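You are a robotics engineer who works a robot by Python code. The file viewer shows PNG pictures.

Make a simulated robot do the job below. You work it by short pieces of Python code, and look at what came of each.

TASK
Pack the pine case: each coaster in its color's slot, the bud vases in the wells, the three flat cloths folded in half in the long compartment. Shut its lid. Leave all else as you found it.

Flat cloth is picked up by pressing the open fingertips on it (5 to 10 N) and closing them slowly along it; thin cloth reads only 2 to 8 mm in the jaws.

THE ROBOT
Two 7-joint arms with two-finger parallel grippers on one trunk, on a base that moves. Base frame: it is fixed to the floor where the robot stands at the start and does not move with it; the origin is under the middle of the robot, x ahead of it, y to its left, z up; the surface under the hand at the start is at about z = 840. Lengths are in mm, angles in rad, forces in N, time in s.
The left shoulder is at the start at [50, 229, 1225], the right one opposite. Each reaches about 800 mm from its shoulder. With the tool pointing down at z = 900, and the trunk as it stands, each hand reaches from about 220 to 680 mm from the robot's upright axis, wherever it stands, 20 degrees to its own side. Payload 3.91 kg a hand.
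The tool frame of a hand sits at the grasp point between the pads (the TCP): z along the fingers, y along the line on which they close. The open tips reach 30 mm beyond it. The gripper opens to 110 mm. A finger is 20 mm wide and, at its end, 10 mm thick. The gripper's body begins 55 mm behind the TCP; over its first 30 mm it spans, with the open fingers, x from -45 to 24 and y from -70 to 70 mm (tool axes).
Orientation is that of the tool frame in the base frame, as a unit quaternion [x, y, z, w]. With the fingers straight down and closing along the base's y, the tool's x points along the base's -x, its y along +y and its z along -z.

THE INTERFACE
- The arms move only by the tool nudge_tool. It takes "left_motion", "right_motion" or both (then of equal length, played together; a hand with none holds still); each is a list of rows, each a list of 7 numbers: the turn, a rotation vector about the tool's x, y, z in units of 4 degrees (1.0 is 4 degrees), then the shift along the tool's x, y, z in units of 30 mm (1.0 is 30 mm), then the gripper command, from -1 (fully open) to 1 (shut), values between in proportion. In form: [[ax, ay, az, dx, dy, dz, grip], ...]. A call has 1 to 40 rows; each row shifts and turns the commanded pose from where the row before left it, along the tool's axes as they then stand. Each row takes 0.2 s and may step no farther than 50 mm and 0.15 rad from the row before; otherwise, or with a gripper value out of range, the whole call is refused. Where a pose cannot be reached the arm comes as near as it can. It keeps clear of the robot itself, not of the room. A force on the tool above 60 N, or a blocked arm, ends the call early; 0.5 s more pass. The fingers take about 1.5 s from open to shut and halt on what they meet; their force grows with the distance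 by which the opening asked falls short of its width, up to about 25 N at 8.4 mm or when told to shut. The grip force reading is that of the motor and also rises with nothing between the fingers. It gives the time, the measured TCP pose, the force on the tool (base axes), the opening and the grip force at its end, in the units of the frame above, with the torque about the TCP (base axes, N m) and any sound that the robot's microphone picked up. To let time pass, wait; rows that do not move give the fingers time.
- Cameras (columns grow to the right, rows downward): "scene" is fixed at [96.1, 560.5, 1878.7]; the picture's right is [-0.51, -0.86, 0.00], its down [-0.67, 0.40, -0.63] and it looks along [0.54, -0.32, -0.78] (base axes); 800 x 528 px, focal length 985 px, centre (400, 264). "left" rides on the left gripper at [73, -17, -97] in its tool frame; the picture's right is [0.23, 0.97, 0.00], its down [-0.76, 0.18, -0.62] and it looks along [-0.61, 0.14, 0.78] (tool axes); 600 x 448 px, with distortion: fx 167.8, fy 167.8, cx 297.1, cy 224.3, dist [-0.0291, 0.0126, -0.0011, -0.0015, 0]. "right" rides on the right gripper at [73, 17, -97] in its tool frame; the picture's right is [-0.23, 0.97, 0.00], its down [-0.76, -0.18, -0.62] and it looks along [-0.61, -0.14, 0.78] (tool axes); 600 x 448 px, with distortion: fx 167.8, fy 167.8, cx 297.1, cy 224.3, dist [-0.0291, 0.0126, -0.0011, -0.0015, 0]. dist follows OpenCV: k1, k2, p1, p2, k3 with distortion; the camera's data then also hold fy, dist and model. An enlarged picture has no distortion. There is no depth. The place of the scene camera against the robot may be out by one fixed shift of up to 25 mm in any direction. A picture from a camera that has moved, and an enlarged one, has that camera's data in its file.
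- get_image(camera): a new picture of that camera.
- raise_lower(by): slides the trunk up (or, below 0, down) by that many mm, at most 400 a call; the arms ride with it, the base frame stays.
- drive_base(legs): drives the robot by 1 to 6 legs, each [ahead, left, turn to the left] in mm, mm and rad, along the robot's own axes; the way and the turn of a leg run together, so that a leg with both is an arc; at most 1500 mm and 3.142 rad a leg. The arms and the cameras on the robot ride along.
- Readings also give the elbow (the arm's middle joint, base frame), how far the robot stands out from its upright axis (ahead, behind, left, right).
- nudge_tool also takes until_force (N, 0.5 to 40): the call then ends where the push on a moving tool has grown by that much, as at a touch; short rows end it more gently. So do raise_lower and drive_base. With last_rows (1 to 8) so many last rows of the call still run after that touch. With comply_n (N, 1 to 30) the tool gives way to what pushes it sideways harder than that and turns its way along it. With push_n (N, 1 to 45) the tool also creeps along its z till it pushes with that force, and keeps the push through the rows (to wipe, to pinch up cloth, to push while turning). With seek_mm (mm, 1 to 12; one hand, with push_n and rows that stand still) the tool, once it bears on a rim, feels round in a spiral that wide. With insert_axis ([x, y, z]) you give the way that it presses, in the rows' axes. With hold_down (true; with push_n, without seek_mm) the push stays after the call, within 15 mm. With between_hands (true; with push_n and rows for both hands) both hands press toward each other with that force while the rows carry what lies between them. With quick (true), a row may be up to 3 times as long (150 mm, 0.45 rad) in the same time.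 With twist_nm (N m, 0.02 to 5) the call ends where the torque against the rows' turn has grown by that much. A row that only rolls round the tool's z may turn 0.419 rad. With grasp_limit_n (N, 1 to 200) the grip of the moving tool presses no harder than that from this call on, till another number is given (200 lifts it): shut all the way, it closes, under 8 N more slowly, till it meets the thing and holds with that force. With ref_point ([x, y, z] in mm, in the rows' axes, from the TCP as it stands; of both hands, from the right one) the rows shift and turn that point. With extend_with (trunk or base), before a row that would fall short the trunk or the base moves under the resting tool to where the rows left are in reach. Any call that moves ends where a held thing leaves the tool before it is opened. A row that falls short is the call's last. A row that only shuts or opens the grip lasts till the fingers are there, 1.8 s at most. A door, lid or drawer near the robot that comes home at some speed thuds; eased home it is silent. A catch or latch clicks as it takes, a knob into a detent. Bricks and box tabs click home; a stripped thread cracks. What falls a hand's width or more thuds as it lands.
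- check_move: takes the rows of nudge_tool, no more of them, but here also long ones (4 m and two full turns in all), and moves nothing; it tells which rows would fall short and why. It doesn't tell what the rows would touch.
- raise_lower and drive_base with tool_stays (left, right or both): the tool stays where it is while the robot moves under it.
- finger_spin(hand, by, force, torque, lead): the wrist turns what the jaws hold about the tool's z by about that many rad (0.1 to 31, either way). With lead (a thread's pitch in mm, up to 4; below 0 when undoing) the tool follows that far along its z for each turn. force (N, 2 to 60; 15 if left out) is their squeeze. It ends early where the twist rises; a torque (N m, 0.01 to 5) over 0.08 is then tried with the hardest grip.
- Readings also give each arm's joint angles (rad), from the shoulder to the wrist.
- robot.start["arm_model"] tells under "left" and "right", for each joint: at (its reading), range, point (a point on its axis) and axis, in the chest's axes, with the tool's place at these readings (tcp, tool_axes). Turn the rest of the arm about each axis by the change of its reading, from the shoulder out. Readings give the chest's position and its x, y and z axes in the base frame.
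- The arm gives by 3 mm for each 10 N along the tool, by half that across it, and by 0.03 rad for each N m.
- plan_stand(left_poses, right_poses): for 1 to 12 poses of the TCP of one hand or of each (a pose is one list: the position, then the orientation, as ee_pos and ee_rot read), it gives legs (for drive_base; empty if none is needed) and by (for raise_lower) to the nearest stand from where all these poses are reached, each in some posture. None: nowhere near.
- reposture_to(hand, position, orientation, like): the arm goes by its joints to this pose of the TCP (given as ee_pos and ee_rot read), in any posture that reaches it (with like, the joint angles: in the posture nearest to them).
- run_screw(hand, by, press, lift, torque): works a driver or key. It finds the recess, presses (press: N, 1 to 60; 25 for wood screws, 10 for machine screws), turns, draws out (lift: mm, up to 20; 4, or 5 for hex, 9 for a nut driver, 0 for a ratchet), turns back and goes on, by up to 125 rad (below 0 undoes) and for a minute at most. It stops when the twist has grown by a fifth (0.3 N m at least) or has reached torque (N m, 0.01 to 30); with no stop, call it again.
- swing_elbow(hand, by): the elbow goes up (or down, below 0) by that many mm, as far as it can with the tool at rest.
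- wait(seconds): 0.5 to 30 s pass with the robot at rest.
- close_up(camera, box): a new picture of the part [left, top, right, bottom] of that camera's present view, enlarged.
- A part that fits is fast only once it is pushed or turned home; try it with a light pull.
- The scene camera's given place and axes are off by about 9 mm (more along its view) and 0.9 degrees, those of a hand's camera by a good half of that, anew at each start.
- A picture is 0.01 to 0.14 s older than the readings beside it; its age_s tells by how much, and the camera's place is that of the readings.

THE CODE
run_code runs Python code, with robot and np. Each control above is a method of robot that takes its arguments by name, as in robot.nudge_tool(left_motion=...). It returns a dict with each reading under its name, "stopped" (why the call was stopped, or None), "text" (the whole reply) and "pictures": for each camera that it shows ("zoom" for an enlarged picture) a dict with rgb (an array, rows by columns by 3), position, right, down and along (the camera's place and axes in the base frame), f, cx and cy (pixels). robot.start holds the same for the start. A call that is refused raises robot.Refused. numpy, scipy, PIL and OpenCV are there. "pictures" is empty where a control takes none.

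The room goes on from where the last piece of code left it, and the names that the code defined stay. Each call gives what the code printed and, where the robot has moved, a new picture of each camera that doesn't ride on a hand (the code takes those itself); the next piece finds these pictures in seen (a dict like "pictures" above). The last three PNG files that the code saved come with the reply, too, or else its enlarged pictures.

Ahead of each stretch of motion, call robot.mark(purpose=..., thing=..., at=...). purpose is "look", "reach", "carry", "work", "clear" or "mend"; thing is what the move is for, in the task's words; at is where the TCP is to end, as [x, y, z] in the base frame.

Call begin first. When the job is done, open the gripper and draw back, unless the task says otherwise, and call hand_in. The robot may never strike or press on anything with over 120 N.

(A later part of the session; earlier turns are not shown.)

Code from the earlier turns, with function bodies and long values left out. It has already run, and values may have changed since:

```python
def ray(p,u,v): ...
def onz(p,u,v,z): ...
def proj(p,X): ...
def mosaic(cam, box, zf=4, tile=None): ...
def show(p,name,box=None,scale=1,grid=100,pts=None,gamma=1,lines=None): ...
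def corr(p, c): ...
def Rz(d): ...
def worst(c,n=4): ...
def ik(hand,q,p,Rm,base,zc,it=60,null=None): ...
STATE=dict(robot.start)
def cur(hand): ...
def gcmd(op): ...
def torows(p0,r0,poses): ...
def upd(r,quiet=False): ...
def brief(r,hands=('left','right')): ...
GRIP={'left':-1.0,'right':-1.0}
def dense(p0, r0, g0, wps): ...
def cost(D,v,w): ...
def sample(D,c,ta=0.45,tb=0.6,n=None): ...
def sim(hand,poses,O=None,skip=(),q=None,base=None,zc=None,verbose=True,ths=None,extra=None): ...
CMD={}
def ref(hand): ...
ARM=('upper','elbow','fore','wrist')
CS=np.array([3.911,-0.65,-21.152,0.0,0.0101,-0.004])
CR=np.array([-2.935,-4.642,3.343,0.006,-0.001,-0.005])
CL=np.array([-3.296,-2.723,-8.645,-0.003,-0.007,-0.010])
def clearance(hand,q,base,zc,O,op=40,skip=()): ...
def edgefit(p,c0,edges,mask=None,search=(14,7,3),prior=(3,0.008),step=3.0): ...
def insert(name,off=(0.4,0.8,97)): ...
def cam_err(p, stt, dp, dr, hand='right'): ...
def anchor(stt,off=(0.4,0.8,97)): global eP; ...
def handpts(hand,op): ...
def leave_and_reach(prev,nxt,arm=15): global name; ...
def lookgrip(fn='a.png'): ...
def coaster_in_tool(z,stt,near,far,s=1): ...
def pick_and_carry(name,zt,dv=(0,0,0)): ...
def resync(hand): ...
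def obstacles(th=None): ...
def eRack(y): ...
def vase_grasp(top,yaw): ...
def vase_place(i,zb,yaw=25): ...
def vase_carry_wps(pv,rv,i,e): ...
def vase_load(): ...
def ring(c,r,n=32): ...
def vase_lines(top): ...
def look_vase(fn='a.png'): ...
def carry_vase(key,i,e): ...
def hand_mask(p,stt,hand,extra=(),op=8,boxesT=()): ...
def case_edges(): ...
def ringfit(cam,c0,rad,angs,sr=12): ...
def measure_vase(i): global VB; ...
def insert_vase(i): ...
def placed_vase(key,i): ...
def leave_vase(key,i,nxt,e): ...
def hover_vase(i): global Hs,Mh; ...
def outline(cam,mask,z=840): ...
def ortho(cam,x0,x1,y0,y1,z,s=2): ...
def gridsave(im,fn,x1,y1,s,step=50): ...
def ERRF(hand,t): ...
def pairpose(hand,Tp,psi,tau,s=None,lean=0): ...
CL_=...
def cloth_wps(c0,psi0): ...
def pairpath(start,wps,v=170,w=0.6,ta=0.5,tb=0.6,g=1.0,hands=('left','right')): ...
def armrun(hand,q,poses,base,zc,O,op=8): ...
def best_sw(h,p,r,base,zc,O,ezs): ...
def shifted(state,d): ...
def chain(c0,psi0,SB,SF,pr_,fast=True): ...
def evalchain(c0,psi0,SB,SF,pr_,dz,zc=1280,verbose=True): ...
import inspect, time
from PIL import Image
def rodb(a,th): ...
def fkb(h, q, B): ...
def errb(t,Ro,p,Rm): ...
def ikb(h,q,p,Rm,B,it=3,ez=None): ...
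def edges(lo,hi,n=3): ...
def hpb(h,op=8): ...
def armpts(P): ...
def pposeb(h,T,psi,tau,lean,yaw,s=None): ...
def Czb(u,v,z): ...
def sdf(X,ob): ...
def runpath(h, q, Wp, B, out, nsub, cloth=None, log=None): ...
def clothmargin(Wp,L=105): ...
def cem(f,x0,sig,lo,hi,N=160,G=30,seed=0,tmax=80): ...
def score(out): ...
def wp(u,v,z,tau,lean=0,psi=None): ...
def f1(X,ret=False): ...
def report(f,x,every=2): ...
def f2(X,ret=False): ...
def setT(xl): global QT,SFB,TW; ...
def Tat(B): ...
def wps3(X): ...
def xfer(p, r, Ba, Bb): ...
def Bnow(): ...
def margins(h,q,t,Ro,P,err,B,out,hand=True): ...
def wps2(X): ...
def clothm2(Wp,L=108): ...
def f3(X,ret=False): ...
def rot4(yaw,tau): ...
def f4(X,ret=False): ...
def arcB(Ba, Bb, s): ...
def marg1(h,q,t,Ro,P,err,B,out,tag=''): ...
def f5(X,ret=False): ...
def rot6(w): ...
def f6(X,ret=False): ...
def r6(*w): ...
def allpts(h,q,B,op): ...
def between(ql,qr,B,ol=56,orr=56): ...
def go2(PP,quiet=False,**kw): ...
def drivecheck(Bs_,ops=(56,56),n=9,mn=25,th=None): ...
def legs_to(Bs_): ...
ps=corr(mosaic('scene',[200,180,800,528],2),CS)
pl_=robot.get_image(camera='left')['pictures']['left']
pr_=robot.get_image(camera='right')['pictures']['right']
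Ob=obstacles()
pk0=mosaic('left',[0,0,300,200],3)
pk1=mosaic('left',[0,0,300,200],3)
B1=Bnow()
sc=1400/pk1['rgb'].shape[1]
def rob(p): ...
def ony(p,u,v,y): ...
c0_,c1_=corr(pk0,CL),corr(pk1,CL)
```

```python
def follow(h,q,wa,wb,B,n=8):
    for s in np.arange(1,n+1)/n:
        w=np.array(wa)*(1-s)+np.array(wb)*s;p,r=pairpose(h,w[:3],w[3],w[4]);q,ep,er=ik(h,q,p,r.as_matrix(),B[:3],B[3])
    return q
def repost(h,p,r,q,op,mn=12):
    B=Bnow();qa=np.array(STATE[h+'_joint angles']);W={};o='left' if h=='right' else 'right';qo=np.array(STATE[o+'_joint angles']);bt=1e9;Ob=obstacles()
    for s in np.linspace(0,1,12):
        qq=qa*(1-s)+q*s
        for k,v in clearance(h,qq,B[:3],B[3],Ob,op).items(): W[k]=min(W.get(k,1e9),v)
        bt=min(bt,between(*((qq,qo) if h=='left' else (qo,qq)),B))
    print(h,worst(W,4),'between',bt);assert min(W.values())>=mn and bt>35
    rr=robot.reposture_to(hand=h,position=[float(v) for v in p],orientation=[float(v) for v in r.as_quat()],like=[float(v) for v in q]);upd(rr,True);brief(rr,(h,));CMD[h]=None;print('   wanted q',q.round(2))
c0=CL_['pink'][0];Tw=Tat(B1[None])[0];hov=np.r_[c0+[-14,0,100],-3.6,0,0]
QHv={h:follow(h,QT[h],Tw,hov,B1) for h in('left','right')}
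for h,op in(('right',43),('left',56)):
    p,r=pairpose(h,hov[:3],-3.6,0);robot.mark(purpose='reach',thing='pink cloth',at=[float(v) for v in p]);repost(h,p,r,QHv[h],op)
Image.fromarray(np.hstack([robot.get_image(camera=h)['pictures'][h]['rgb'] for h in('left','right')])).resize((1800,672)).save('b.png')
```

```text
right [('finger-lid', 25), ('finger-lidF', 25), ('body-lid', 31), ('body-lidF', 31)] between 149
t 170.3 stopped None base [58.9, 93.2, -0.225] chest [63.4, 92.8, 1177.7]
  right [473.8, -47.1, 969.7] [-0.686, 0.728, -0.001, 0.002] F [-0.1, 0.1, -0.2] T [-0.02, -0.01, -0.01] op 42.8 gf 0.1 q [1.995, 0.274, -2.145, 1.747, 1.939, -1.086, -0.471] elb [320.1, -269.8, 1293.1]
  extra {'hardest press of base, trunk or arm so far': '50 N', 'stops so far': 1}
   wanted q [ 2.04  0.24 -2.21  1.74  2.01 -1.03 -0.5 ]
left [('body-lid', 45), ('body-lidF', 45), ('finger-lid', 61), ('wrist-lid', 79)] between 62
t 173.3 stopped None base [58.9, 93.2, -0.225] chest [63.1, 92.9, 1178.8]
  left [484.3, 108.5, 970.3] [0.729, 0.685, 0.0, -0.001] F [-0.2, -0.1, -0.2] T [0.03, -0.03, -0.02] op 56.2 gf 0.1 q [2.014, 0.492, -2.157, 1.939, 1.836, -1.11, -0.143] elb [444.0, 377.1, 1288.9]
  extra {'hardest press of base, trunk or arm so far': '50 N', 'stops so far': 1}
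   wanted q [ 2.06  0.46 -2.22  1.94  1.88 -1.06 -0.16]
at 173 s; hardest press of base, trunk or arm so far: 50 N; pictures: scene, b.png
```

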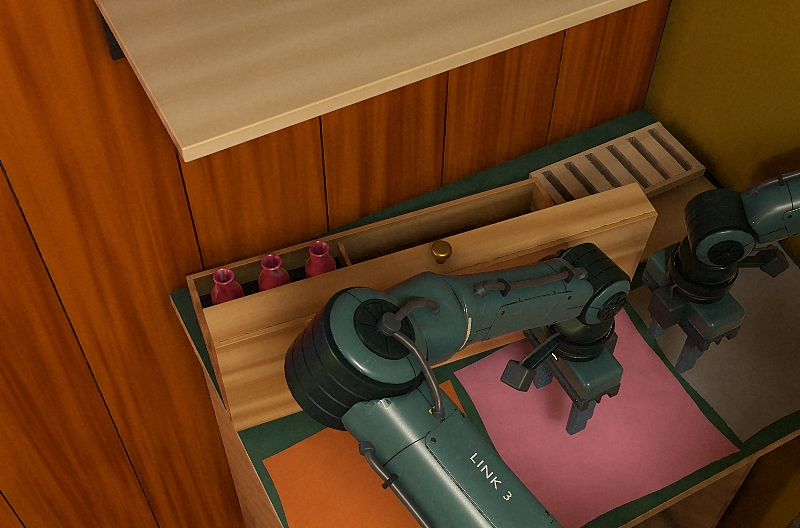

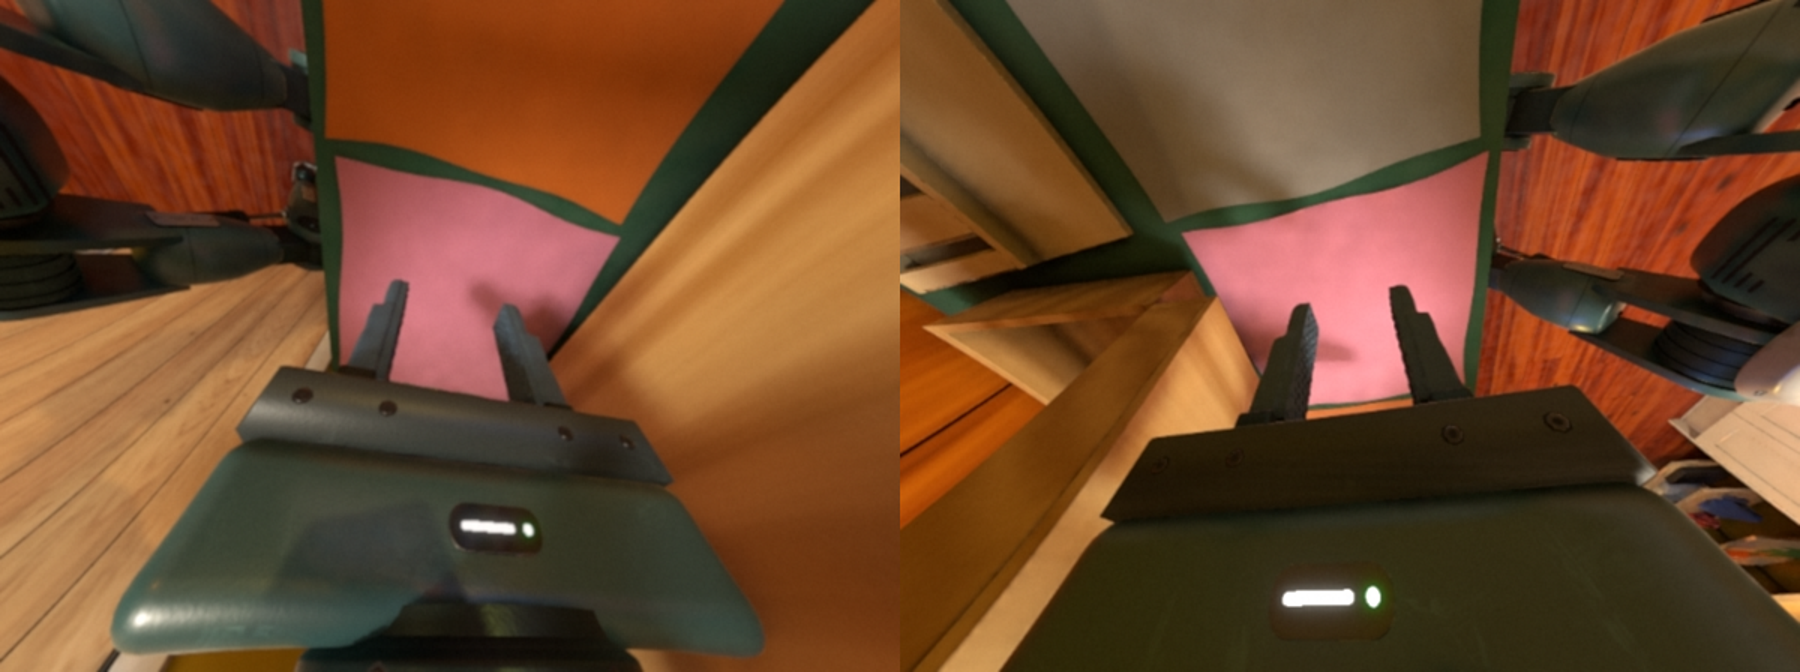

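```python
def tipsl(h,op=None):
    p,r=cur(h);w=(STATE[h+'_opening'] if op is None else op)/2;out=[]
    for s in(1,-1): out.append(r.apply([[10,s*w,4],[10,s*w,30],[10,s*(w+10),30],[-10,s*(w+10),30],[-10,s*w,30],[10,s*w,30]])+p)
    return out
CC={'left':CL,'right':CR}
HM={h:corr(mosaic(h,[150,0,520,300],3),CC[h]) for h in('left','right')}
ims=[]
for h in HM:
    uv=proj(HM[h],np.vstack(tipsl(h)));m=uv.mean(0);show(HM[h],'t.png',[m[0]-200,m[1]-90,m[0]+200,m[1]+110],2,lines=tipsl(h),gamma=0.7);ims.append(np.array(Image.open('t.png'))[:400,:800])
Image.fromarray(np.hstack(ims)).save('a.png')
gridsave(ortho(HM['left'],330,660,-140,460,840,2.4),'b.png',660,460,2.4);gridsave(ortho(HM['right'],330,660,-400,200,840,2.4),'c.png',660,200,2.4)
```

```text
at 173 s; hardest press of base, trunk or arm so far: 50 N; pictures: a.png, b.png, c.png
```

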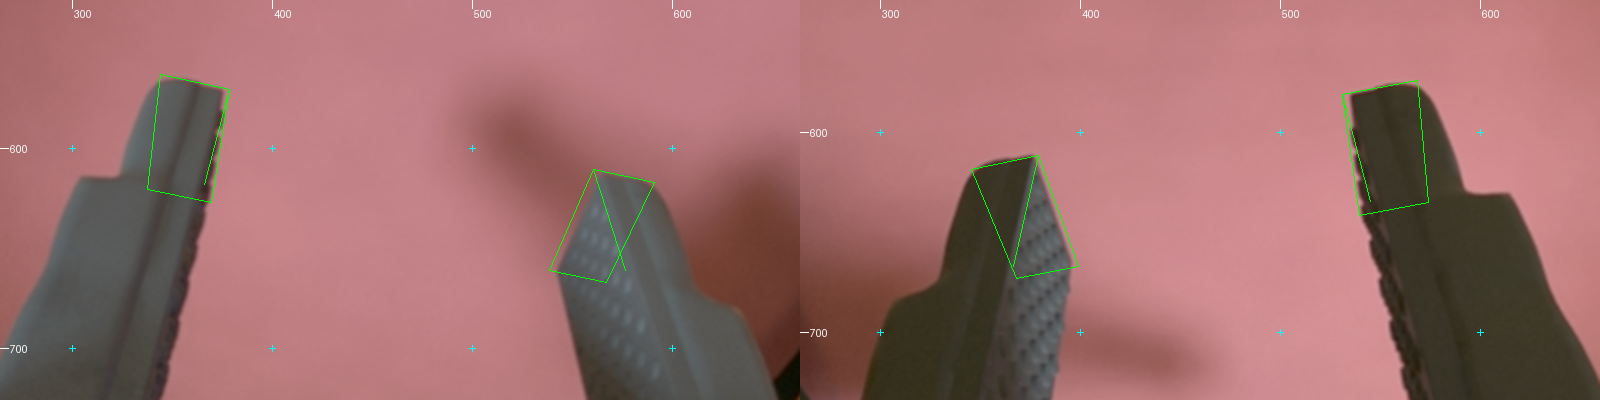

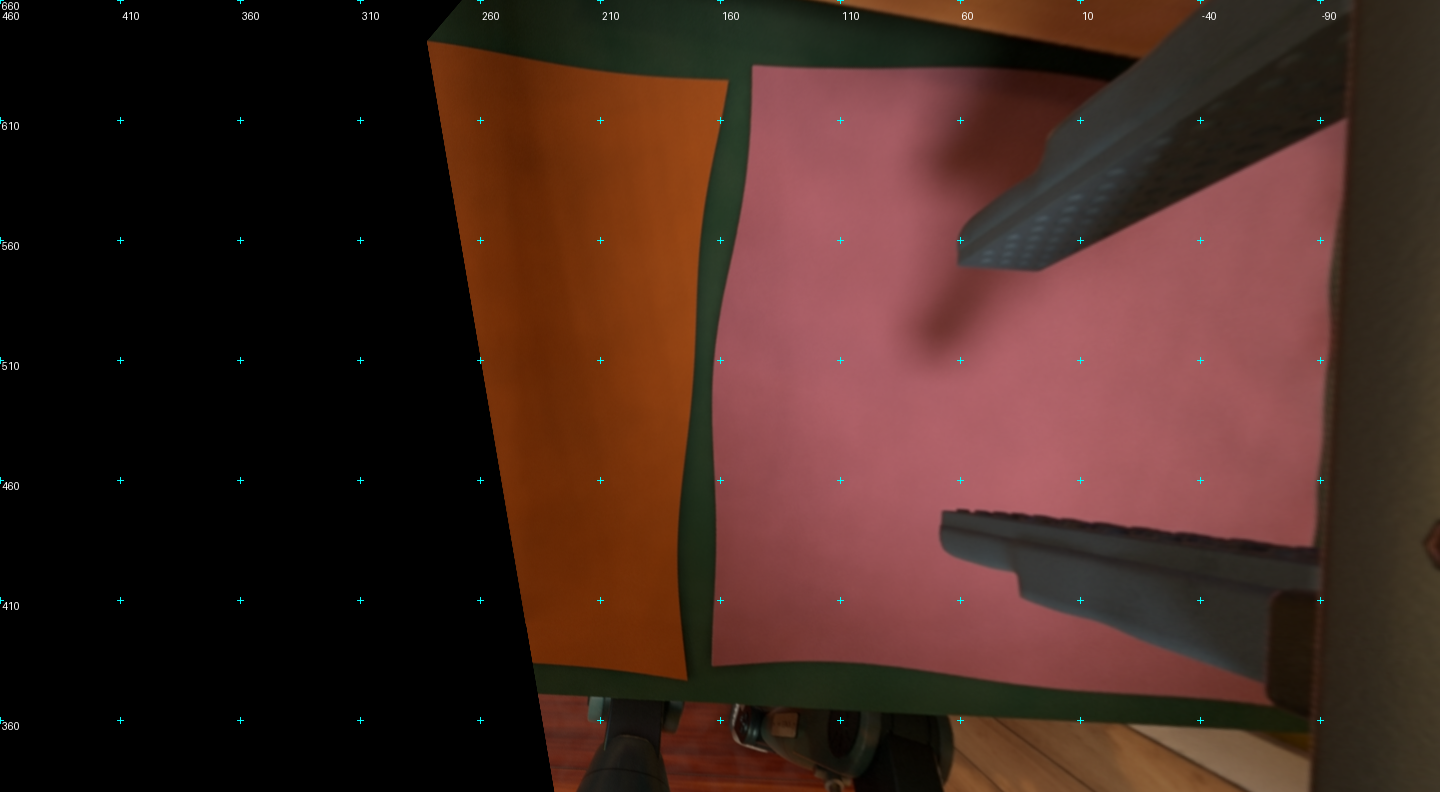

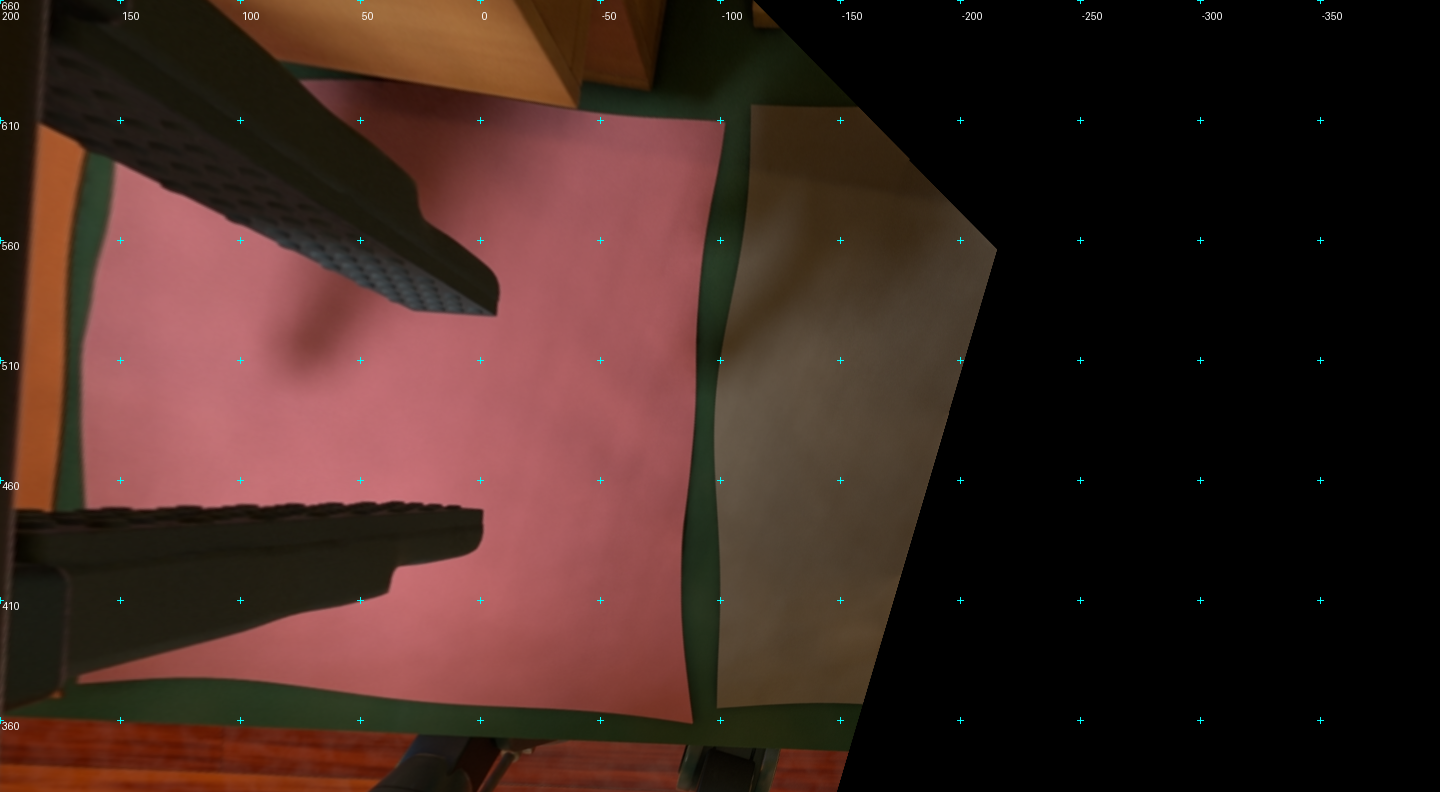

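```python
DO={'left':np.array([6.,-1.7,0]),'right':np.array([-1.5,0.8,0])}   # told minus true, pair frame
def pp(h,T,psi,tau,s=None):
    p,r=pairpose(h,T,psi,tau,s);return p+Rz(psi)@DO[h],r
def ppath(wps,v=170,w=0.6,ta=0.45,tb=0.6,g=None):
    # wps: (tips centre,psi,tau,grip or None,blend)
    Ds={h:dense(*ref(h),GRIP[h] if g is None else g,[(*pp(h,a,b,c),gg,bl) for a,b,c,gg,bl in wps]) for h in('left','right')}
    c=np.max([cost(D,v,w) for D in Ds.values()],0);return {h:sample(D,c,ta,tb) for h,D in Ds.items()}
def safe2(PP,arm=15,hnd=8,skip=(('finger','table'),),ops=None):
    qs={}
    for h in PP:
        q,W,E=sim(h,PP[h],skip=set(skip));qs[h]=q;a=min(v for k,v in W.items() if k[0] in ARM);hh=min(v for k,v in W.items() if k[0] not in ARM)
        assert a>=arm and hh>=hnd and E<2,('unsafe',h,a,hh,E)
    t=robot.check_move(**{h+'_motion':torows(*ref(h),PP[h]) for h in PP})['text'];assert t.startswith('every'),t
    return qs
def hold(n,g=None): return {h:[(*ref(h),GRIP[h] if g is None else g)]*n for h in('left','right')}
cP=np.array([494.2,30.5,840]);print([pp(h,cP,-3.6,0)[0].round(1) for h in('left','right')])
PP=ppath([(cP+[0,0,45],-3.6,0,gcmd(56),25),(cP+[0,0,9],-3.6,0,None,0)],v=130,tb=0.6);safe2(PP)
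robot.mark(purpose='reach',thing='pink cloth',at=[494.,30.,870.])
go2(PP);r=go2(hold(7),push_n=7);print(r['text'])
```

```text
[array([505. , 106.3, 870. ]), array([487.9, -46.5, 870. ])]
sim 7 rows q [ 1.82  0.42 -2.25  1.8   1.69 -0.97 -0.15] elb [ 464.  352. 1238.] err 0.0 lim 0.32 [('body-lid', 29), ('wrist-lid', 37), ('wrist-lidF', 37), ('body-lidF', 42), ('body-lidN', 44)]
sim 7 rows q [ 1.81  0.19 -2.24  1.62  1.82 -0.95 -0.47] elb [ 346. -250. 1238.] err 0.0 lim 0.33 [('body-lid', 23), ('body-lidR', 23), ('wrist-lid', 29), ('wrist-lidF', 29), ('wrist-lidR', 29)]
t 175.1 stopped None base [58.9, 93.2, -0.225] chest [63.3, 92.8, 1177.4]
  left [504.3, 105.9, 878.2] [0.73, 0.684, 0.001, 0.001] F [-0.2, -0.1, 0.0] T [0.03, -0.03, -0.01] op 56.2 gf 0.1 q [1.78, 0.449, -2.196, 1.805, 1.646, -1.014, -0.136] elb [465.1, 359.1, 1225.0]
  right [488.0, -46.5, 879.1] [-0.685, 0.729, -0.001, 0.001] F [0.4, 0.4, 0.2] T [-0.05, 0.04, 0.01] op 54.7 gf 0.1 q [1.773, 0.218, -2.189, 1.62, 1.773, -0.998, -0.454] elb [344.8, -258.0, 1228.0]
  extra {"left joints allow a turn about the tool's z of": [2.793, -3.142], "right joints allow a turn about the tool's z of": [3.665, -2.443], 'hardest press of base, trunk or arm so far': '50 N', 'stops so far': 1}
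  off aim left [-0.7 -0.4 -0.8] [-0.01 -0.16 -0.13]
  off aim right [ 0.1 -0.   0.1] [-0.01 -0.16  0.04]
t 176.7 stopped None base [58.9, 93.2, -0.225] chest [62.2, 93.1, 1177.5]
  left [504.1, 105.7, 869.2] [0.729, 0.685, 0.002, 0.003] F [-1.3, 1.7, 9.2] T [0.08, -0.02, -0.02] op 56.2 gf 0.0 q [1.758, 0.442, -2.201, 1.791, 1.625, -1.0, -0.131] elb [466.0, 357.1, 1219.0]
  right [488.2, -46.5, 872.9] [-0.685, 0.728, -0.001, 0.001] F [0.4, -0.6, 6.8] T [-0.11, 0.14, 0.01] op 54.7 gf 0.0 q [1.758, 0.215, -2.192, 1.606, 1.763, -0.993, -0.456] elb [345.8, -257.0, 1223.0]
  extra {'left_mean force': [-0.48, 0.54, 3.47], 'right_mean force': [0.0, -0.12, 4.37], "left joints allow a turn about the tool's z of": [2.793, -3.142], "right joints allow a turn about the tool's z of": [3.665, -2.443], 'hardest press of base, trunk or arm so far': '50 N', 'stops so far': 1}
  off aim left [-0.9 -0.6 -9.8] [-0.09 -0.4   0.04]
  off aim right [ 0.3 -0.  -6.1] [-0.01 -0.16  0.11]
time_s: 176.7
left_ee_pos: [504.1, 105.7, 869.2]
left_ee_rot: [0.729, 0.685, 0.002, 0.003]
left_wrist_force: [-1.3, 1.7, 9.2]
left_mean force: [-0.48, 0.54, 3.47]
left_torque: [0.08, -0.02, -0.02]
left_opening: 56.2
left_grasp_force: 0.0
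left_joint angles: [1.758, 0.442, -2.201, 1.791, 1.625, -1.0, -0.131]
left_elbow: [466.0, 357.1, 1219.0]
right_ee_pos: [488.2, -46.5, 872.9]
right_ee_rot: [-0.685, 0.728, -0.001, 0.001]
right_wrist_force: [0.4, -0.6, 6.8]
right_mean force: [0.0, -0.12, 4.37]
right_torque: [-0.11, 0.14, 0.01]
right_opening: 54.7
right_grasp_force: 0.0
right_joint angles: [1.758, 0.215, -2.192, 1.606, 1.763, -0.993, -0.456]
right_elbow: [345.8, -257.0, 1223.0]
left joints allow a turn about the tool's z of: [2.793, -3.142]
right joints allow a turn about the tool's z of: [3.665, -2.443]
trunk travel left (down, up): [-398.0, 105.0]
robot x, y, heading: [58.9, 93.2, -0.225]
stands out: [510.0, 300.0, 420.0, 350.0]
chest position: [62.2, 93.1, 1177.5]
chest axes: [[0.9754, -0.2205, 0.0013], [0.2205, 0.9754, 0.0001], [-0.0013, 0.0002, 1.0]]
hardest press of base, trunk or arm so far: 50 N
stops so far: 1
at 177 s; hardest press of base, trunk or arm so far: 50 N; pictures: scene
```

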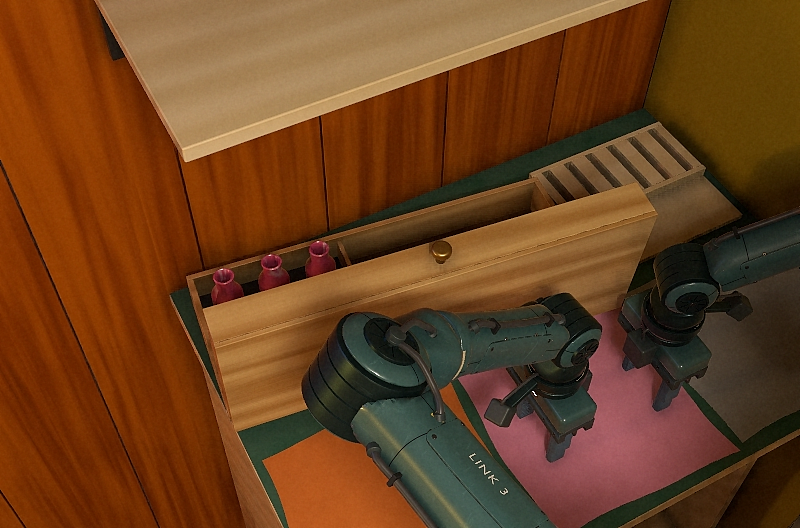

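```python
def pinch(op0=56,step=5,F=7.5):
    ops=list(np.arange(op0-step,9,-step))+[0,0]
    PP={h:[(*ref(h),gcmd(o)) for o in ops] for h in('left','right')};return go2(PP,push_n=F)
def hands(fn='b.png',box=None,zf=2,gamma=0.8):
    if box is None: im=np.hstack([robot.get_image(camera=h)['pictures'][h]['rgb'] for h in('left','right')])
    else: im=np.hstack([robot.close_up(camera=h,box=box)['pictures']['zoom']['rgb'] for h in('left','right')])
    Image.fromarray((255*(im/255.)**gamma).astype(np.uint8)).resize((1800,int(1800*im.shape[0]/im.shape[1])),Image.LANCZOS).save(fn)
robot.mark(purpose='work',thing='pink cloth',at=[494.,30.,870.])
r=pinch();hands('b.png',[140,60,460,300])
z=robot.close_up(camera='scene',box=[440,290,800,528])['pictures']['zoom'];Image.fromarray(z['rgb']).resize((1400,924),Image.LANCZOS).save('a.png')
```

```text
t 178.0 stopped stopped in row 2 (left hand): the held thing left the tool; the commanded pose is now the measured one base [58.9, 93.2, -0.225] chest [63.0, 93.0, 1177.5]
  left [506.0, 105.0, 869.4] [0.729, 0.685, -0.001, 0.003] F [0.8, -0.5, 1.2] T [0.03, -0.11, -0.02] op 45.4 gf 0.2 q [1.756, 0.443, -2.196, 1.785, 1.632, -1.004, -0.141] elb [466.0, 357.9, 1218.0]
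  right [488.5, -46.2, 873.0] [-0.685, 0.728, -0.002, -0.001] F [0.0, 0.0, 2.6] T [0.0, 0.05, 0.0] op 45.7 gf 0.6 q [1.759, 0.211, -2.19, 1.607, 1.761, -0.998, -0.452] elb [345.8, -257.0, 1223.0]
  extra {'left_mean force': [-0.87, 0.38, 6.32], 'right_mean force': [0.83, -0.39, 8.03], "left joints allow a turn about the tool's z of": [2.793, -3.142], "right joints allow a turn about the tool's z of": [3.665, -2.443], 'hardest press of base, trunk or arm so far': '50 N', 'stops so far': 1, 'stopped in row 2 (left hand)': 'the held thing left the tool; the commanded pose is now the measured one'}
  off aim left [ 1.9 -0.7  0.2] [-0.24  0.25 -0.  ]
  off aim right [0.3 0.3 0.1] [-0.24  0.09 -0.  ]
at 178 s; hardest press of base, trunk or arm so far: 50 N; pictures: scene, b.png, a.png
```

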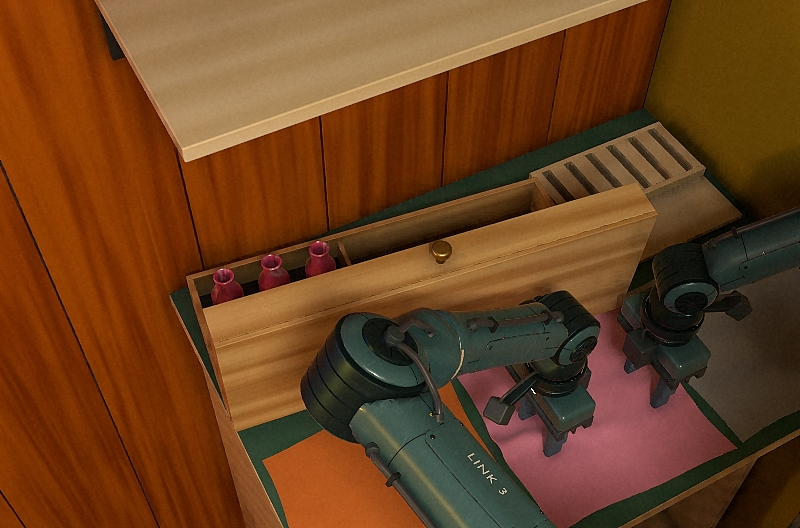

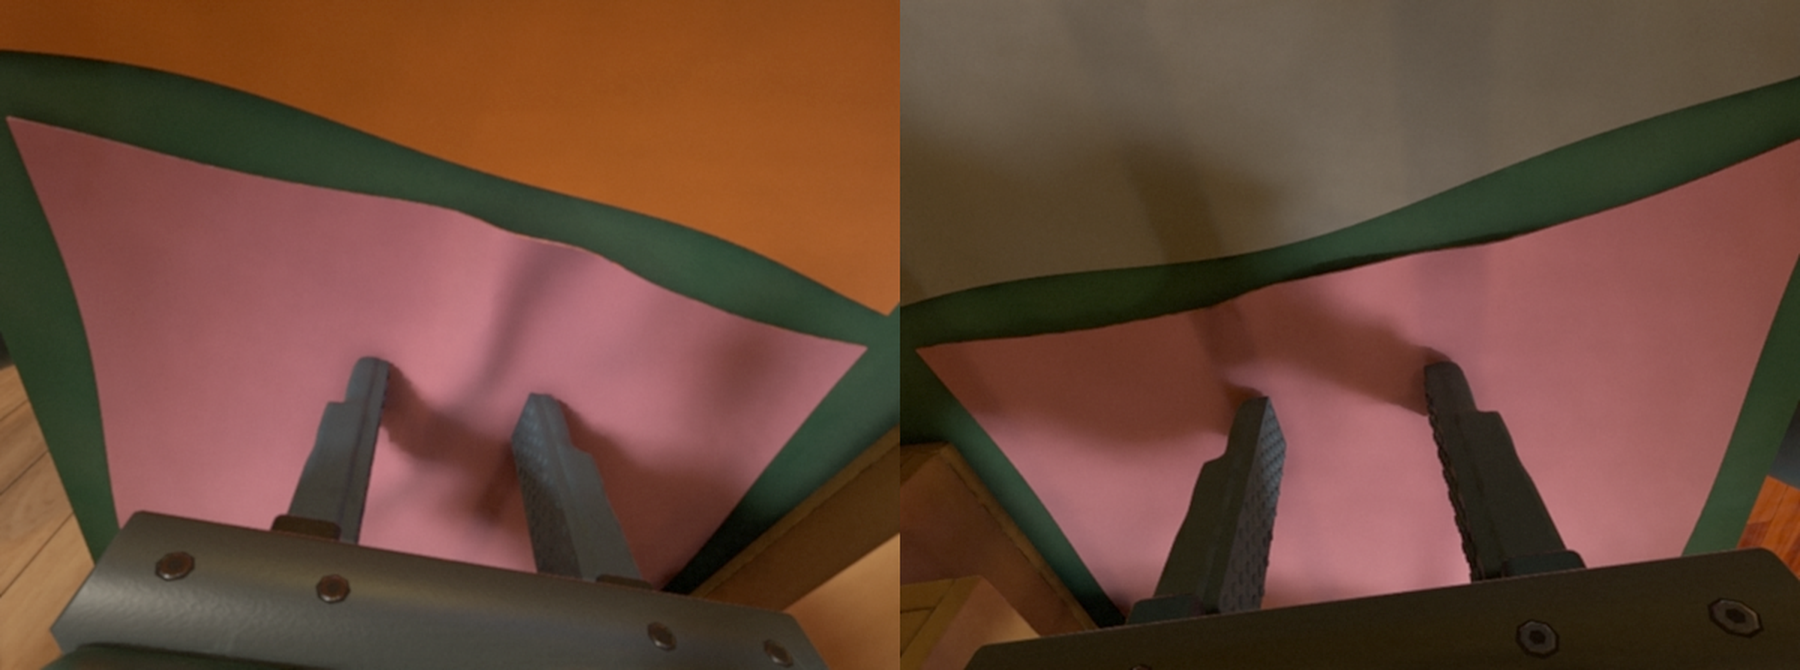

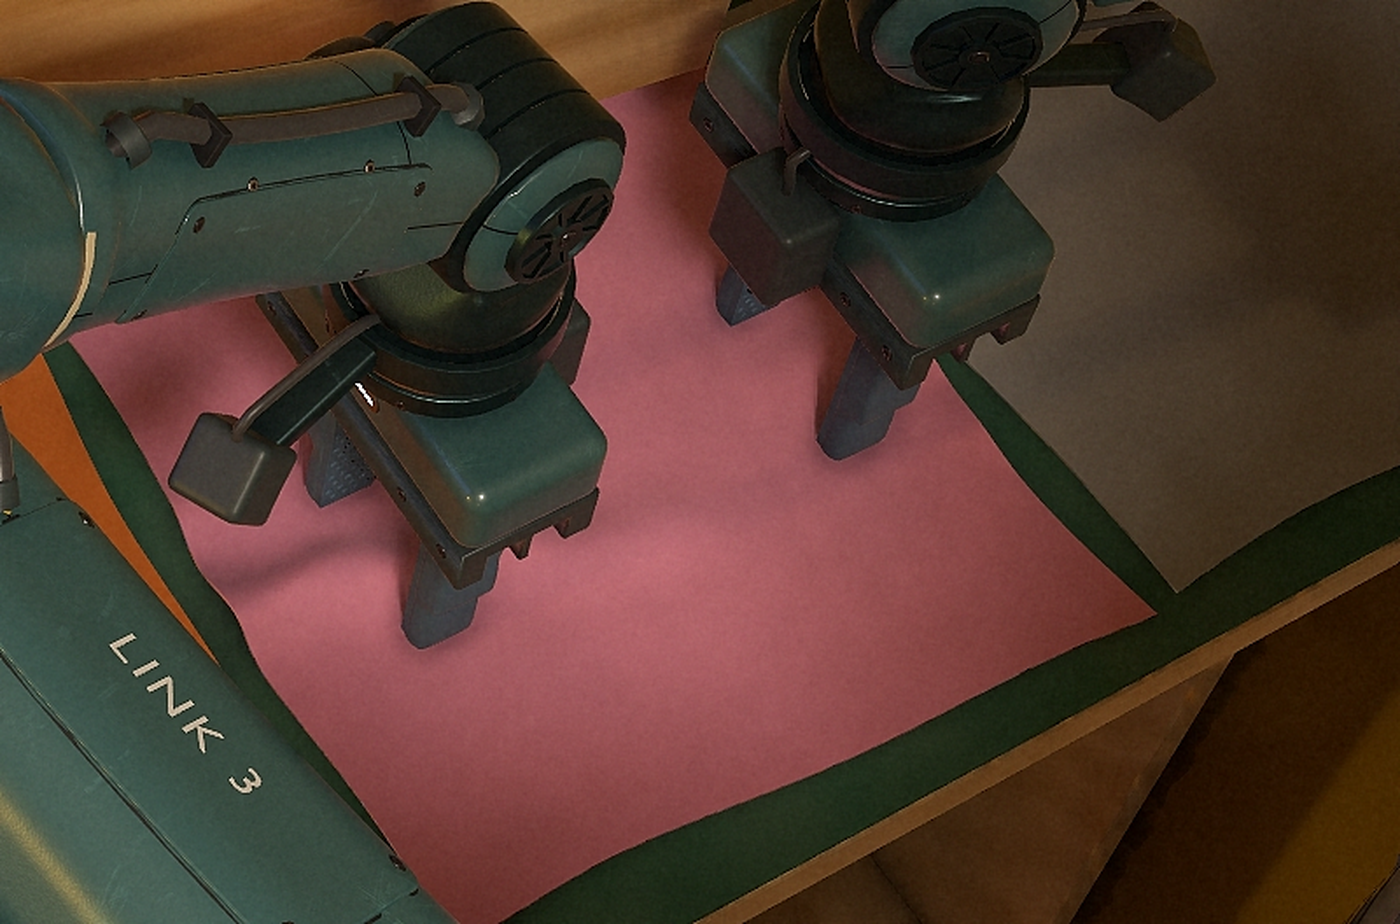

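```python
def pinch(step=5,F=7.5,pre=3,tries=1):
    for k in range(tries):
        o0={h:STATE[h+'_opening'] for h in('left','right')};om=max(o0.values());ops=list(np.arange(om-step,9,-step))+[0,0]
        PP={h:[(*cur(h),gcmd(o0[h]))]*pre+[(*cur(h),gcmd(min(o,o0[h]))) for o in ops] for h in o0};CMD['left']=CMD['right']=None
        r=go2(PP,push_n=F)
        if r['stopped'] is None: break
    return r
r=pinch(pre=4);hands('b.png',[140,60,460,300])
z=robot.close_up(camera='scene',box=[440,290,800,528])['pictures']['zoom'];Image.fromarray(z['rgb']).resize((1400,924),Image.LANCZOS).save('a.png')
```

```text
t 186.0 stopped None base [58.9, 93.2, -0.225] chest [62.2, 93.0, 1177.6]
  left [504.8, 104.9, 869.3] [0.73, 0.684, -0.003, 0.001] F [-1.7, -0.3, 8.9] T [0.07, 0.04, -0.02] op 2.5 gf 7.0 q [1.747, 0.445, -2.189, 1.782, 1.634, -1.009, -0.147] elb [465.9, 357.9, 1216.9]
  right [488.9, -45.6, 873.0] [-0.687, 0.727, -0.004, 0.0] F [1.3, 0.6, 8.5] T [0.02, 0.03, -0.01] op 2.9 gf 4.4 q [1.752, 0.213, -2.185, 1.606, 1.751, -1.002, -0.45] elb [347.0, -257.0, 1222.2]
  extra {'left_mean force': [-0.9, -0.29, 7.43], 'right_mean force': [0.65, 0.47, 7.31], "left joints allow a turn about the tool's z of": [2.793, -3.142], "right joints allow a turn about the tool's z of": [3.665, -2.443], 'hardest press of base, trunk or arm so far': '50 N', 'stops so far': 1}
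  off aim left [-1.2 -0.1 -0.1] [ 0.01  0.32 -0.16]
  off aim right [0.4 0.6 0. ] [-0.09 -0.24  0.25]
at 186 s; hardest press of base, trunk or arm so far: 50 N; pictures: scene, b.png, a.png
```

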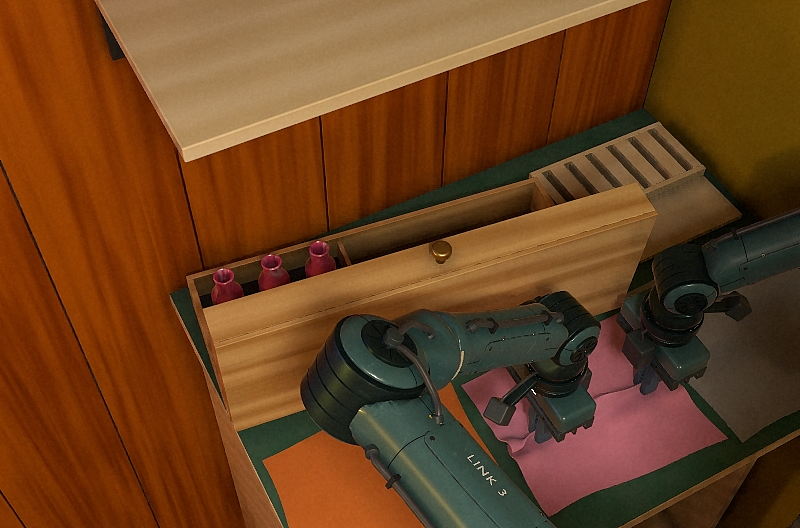

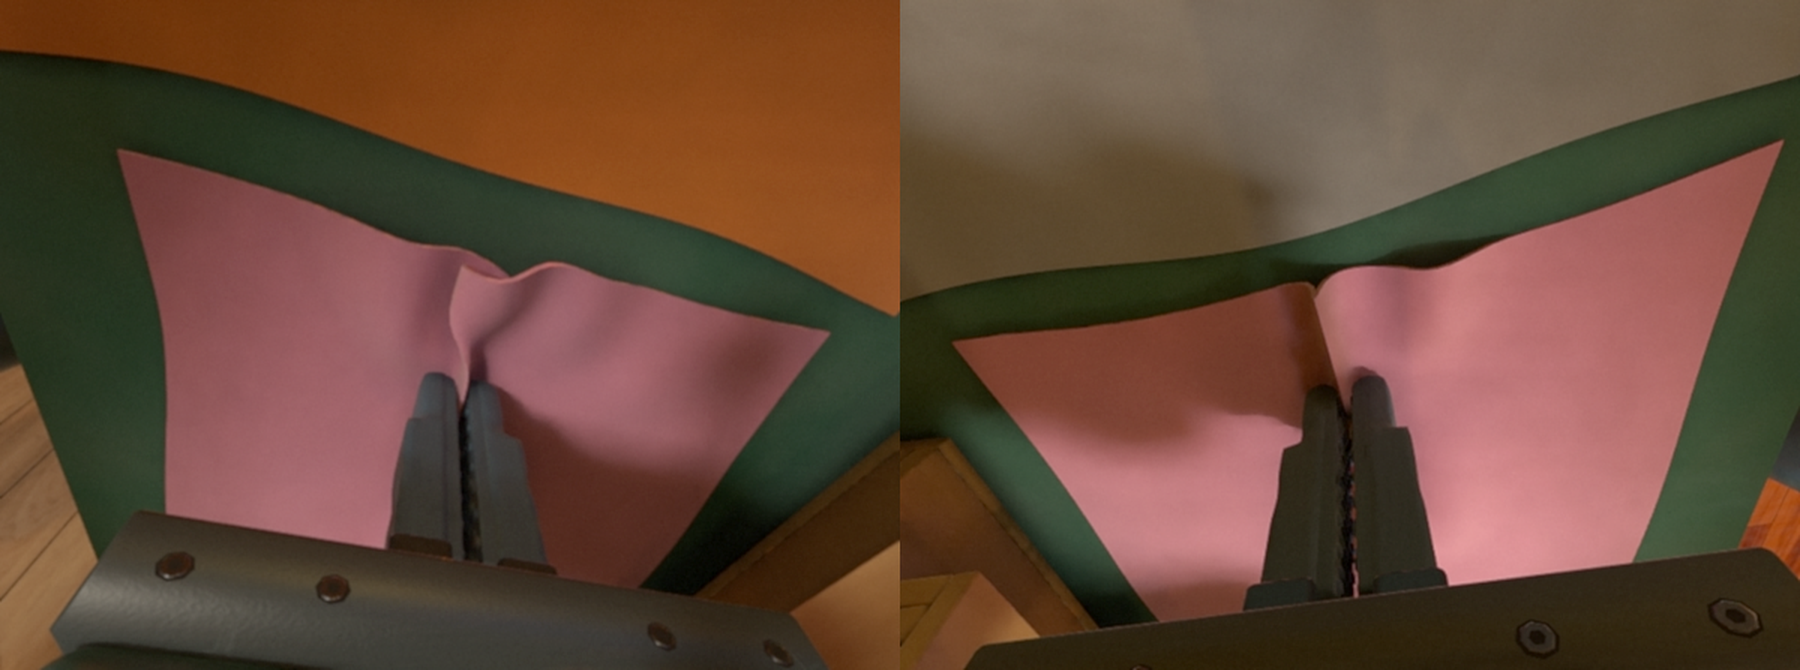

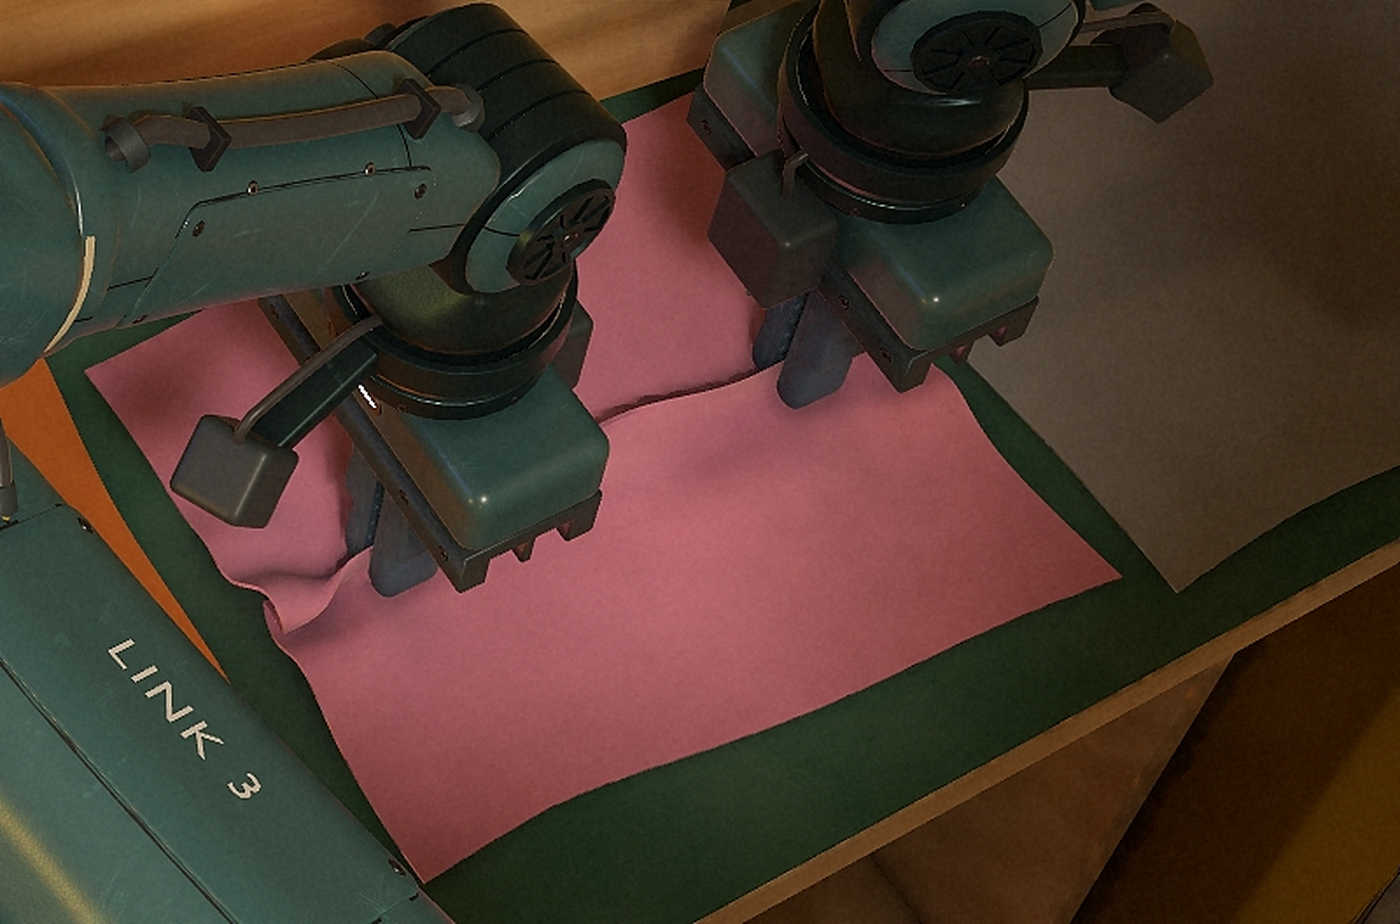

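```python
DO['left'][2]=-0.8;DO['right'][2]=2.9
for h in DO:
    p,r=cur(h);print(h,(Rz(3.6)@(p-pairpose(h,cP,-3.6,0)[0])).round(1))
DO['left'][:2]=[6,-2.6];DO['right'][:2]=[-0.8,1.2]
GRIP['left']=GRIP['right']=1.0
PP=ppath([(cP+[0,0,60],-3.6,0,None,30),(cP+[2,0,138],-4.5,6,None,0)],v=110,ta=0.7,tb=0.6);safe2(PP)
robot.mark(purpose='carry',thing='pink cloth',at=[496.,30.,1008.])
r=go2(PP);hands('b.png',[140,60,460,300])
z=robot.close_up(camera='scene',box=[440,260,800,498])['pictures']['zoom'];Image.fromarray(z['rgb']).resize((1400,924),Image.LANCZOS).save('a.png')
```

```text
left [ 5.9 -3.1 -0.7]
right [-0.5  1.7  3. ]
sim 10 rows q [ 2.04  0.53 -2.07  1.93  1.77 -1.2  -0.14] elb [ 438.  387. 1294.] err 0.0 lim 0.38 [('body-lid', 28), ('body-lidF', 30), ('wrist-lid', 36), ('wrist-lidF', 36), ('body-lidN', 41)]
sim 10 rows q [ 2.03  0.31 -2.05  1.77  1.86 -1.15 -0.41] elb [ 309. -278. 1303.] err 0.0 lim 0.39 [('body-lid', 21), ('body-lidR', 21), ('elbow-rightwall', 22), ('body-lidF', 23), ('wrist-lid', 28)]
t 188.5 stopped None base [58.9, 93.2, -0.225] chest [62.9, 92.6, 1177.4]
  left [505.4, 105.5, 1003.6] [0.733, 0.678, 0.036, 0.037] F [0.0, -0.8, -0.1] T [0.0, 0.02, -0.02] op 2.5 gf 6.9 q [2.026, 0.527, -2.059, 1.932, 1.759, -1.206, -0.133] elb [439.9, 387.0, 1291.0]
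  right [486.8, -46.3, 1007.5] [-0.677, 0.735, -0.036, 0.033] F [0.1, 0.7, 0.2] T [0.02, 0.01, 0.0] op 2.5 gf 4.0 q [2.016, 0.319, -2.042, 1.765, 1.855, -1.161, -0.403] elb [312.1, -281.0, 1298.0]
  extra {"left joints allow a turn about the tool's z of": [2.793, -3.316], "right joints allow a turn about the tool's z of": [3.665, -2.618], 'hardest press of base, trunk or arm so far': '50 N', 'stops so far': 1}
  off aim left [ 0.4  0.1 -3.4] [0.16 0.07 0.04]
  off aim right [ 0.5 -0.5 -3.2] [ 0.02  0.4  -0.21]
at 189 s; hardest press of base, trunk or arm so far: 50 N; pictures: scene, b.png, a.png
```

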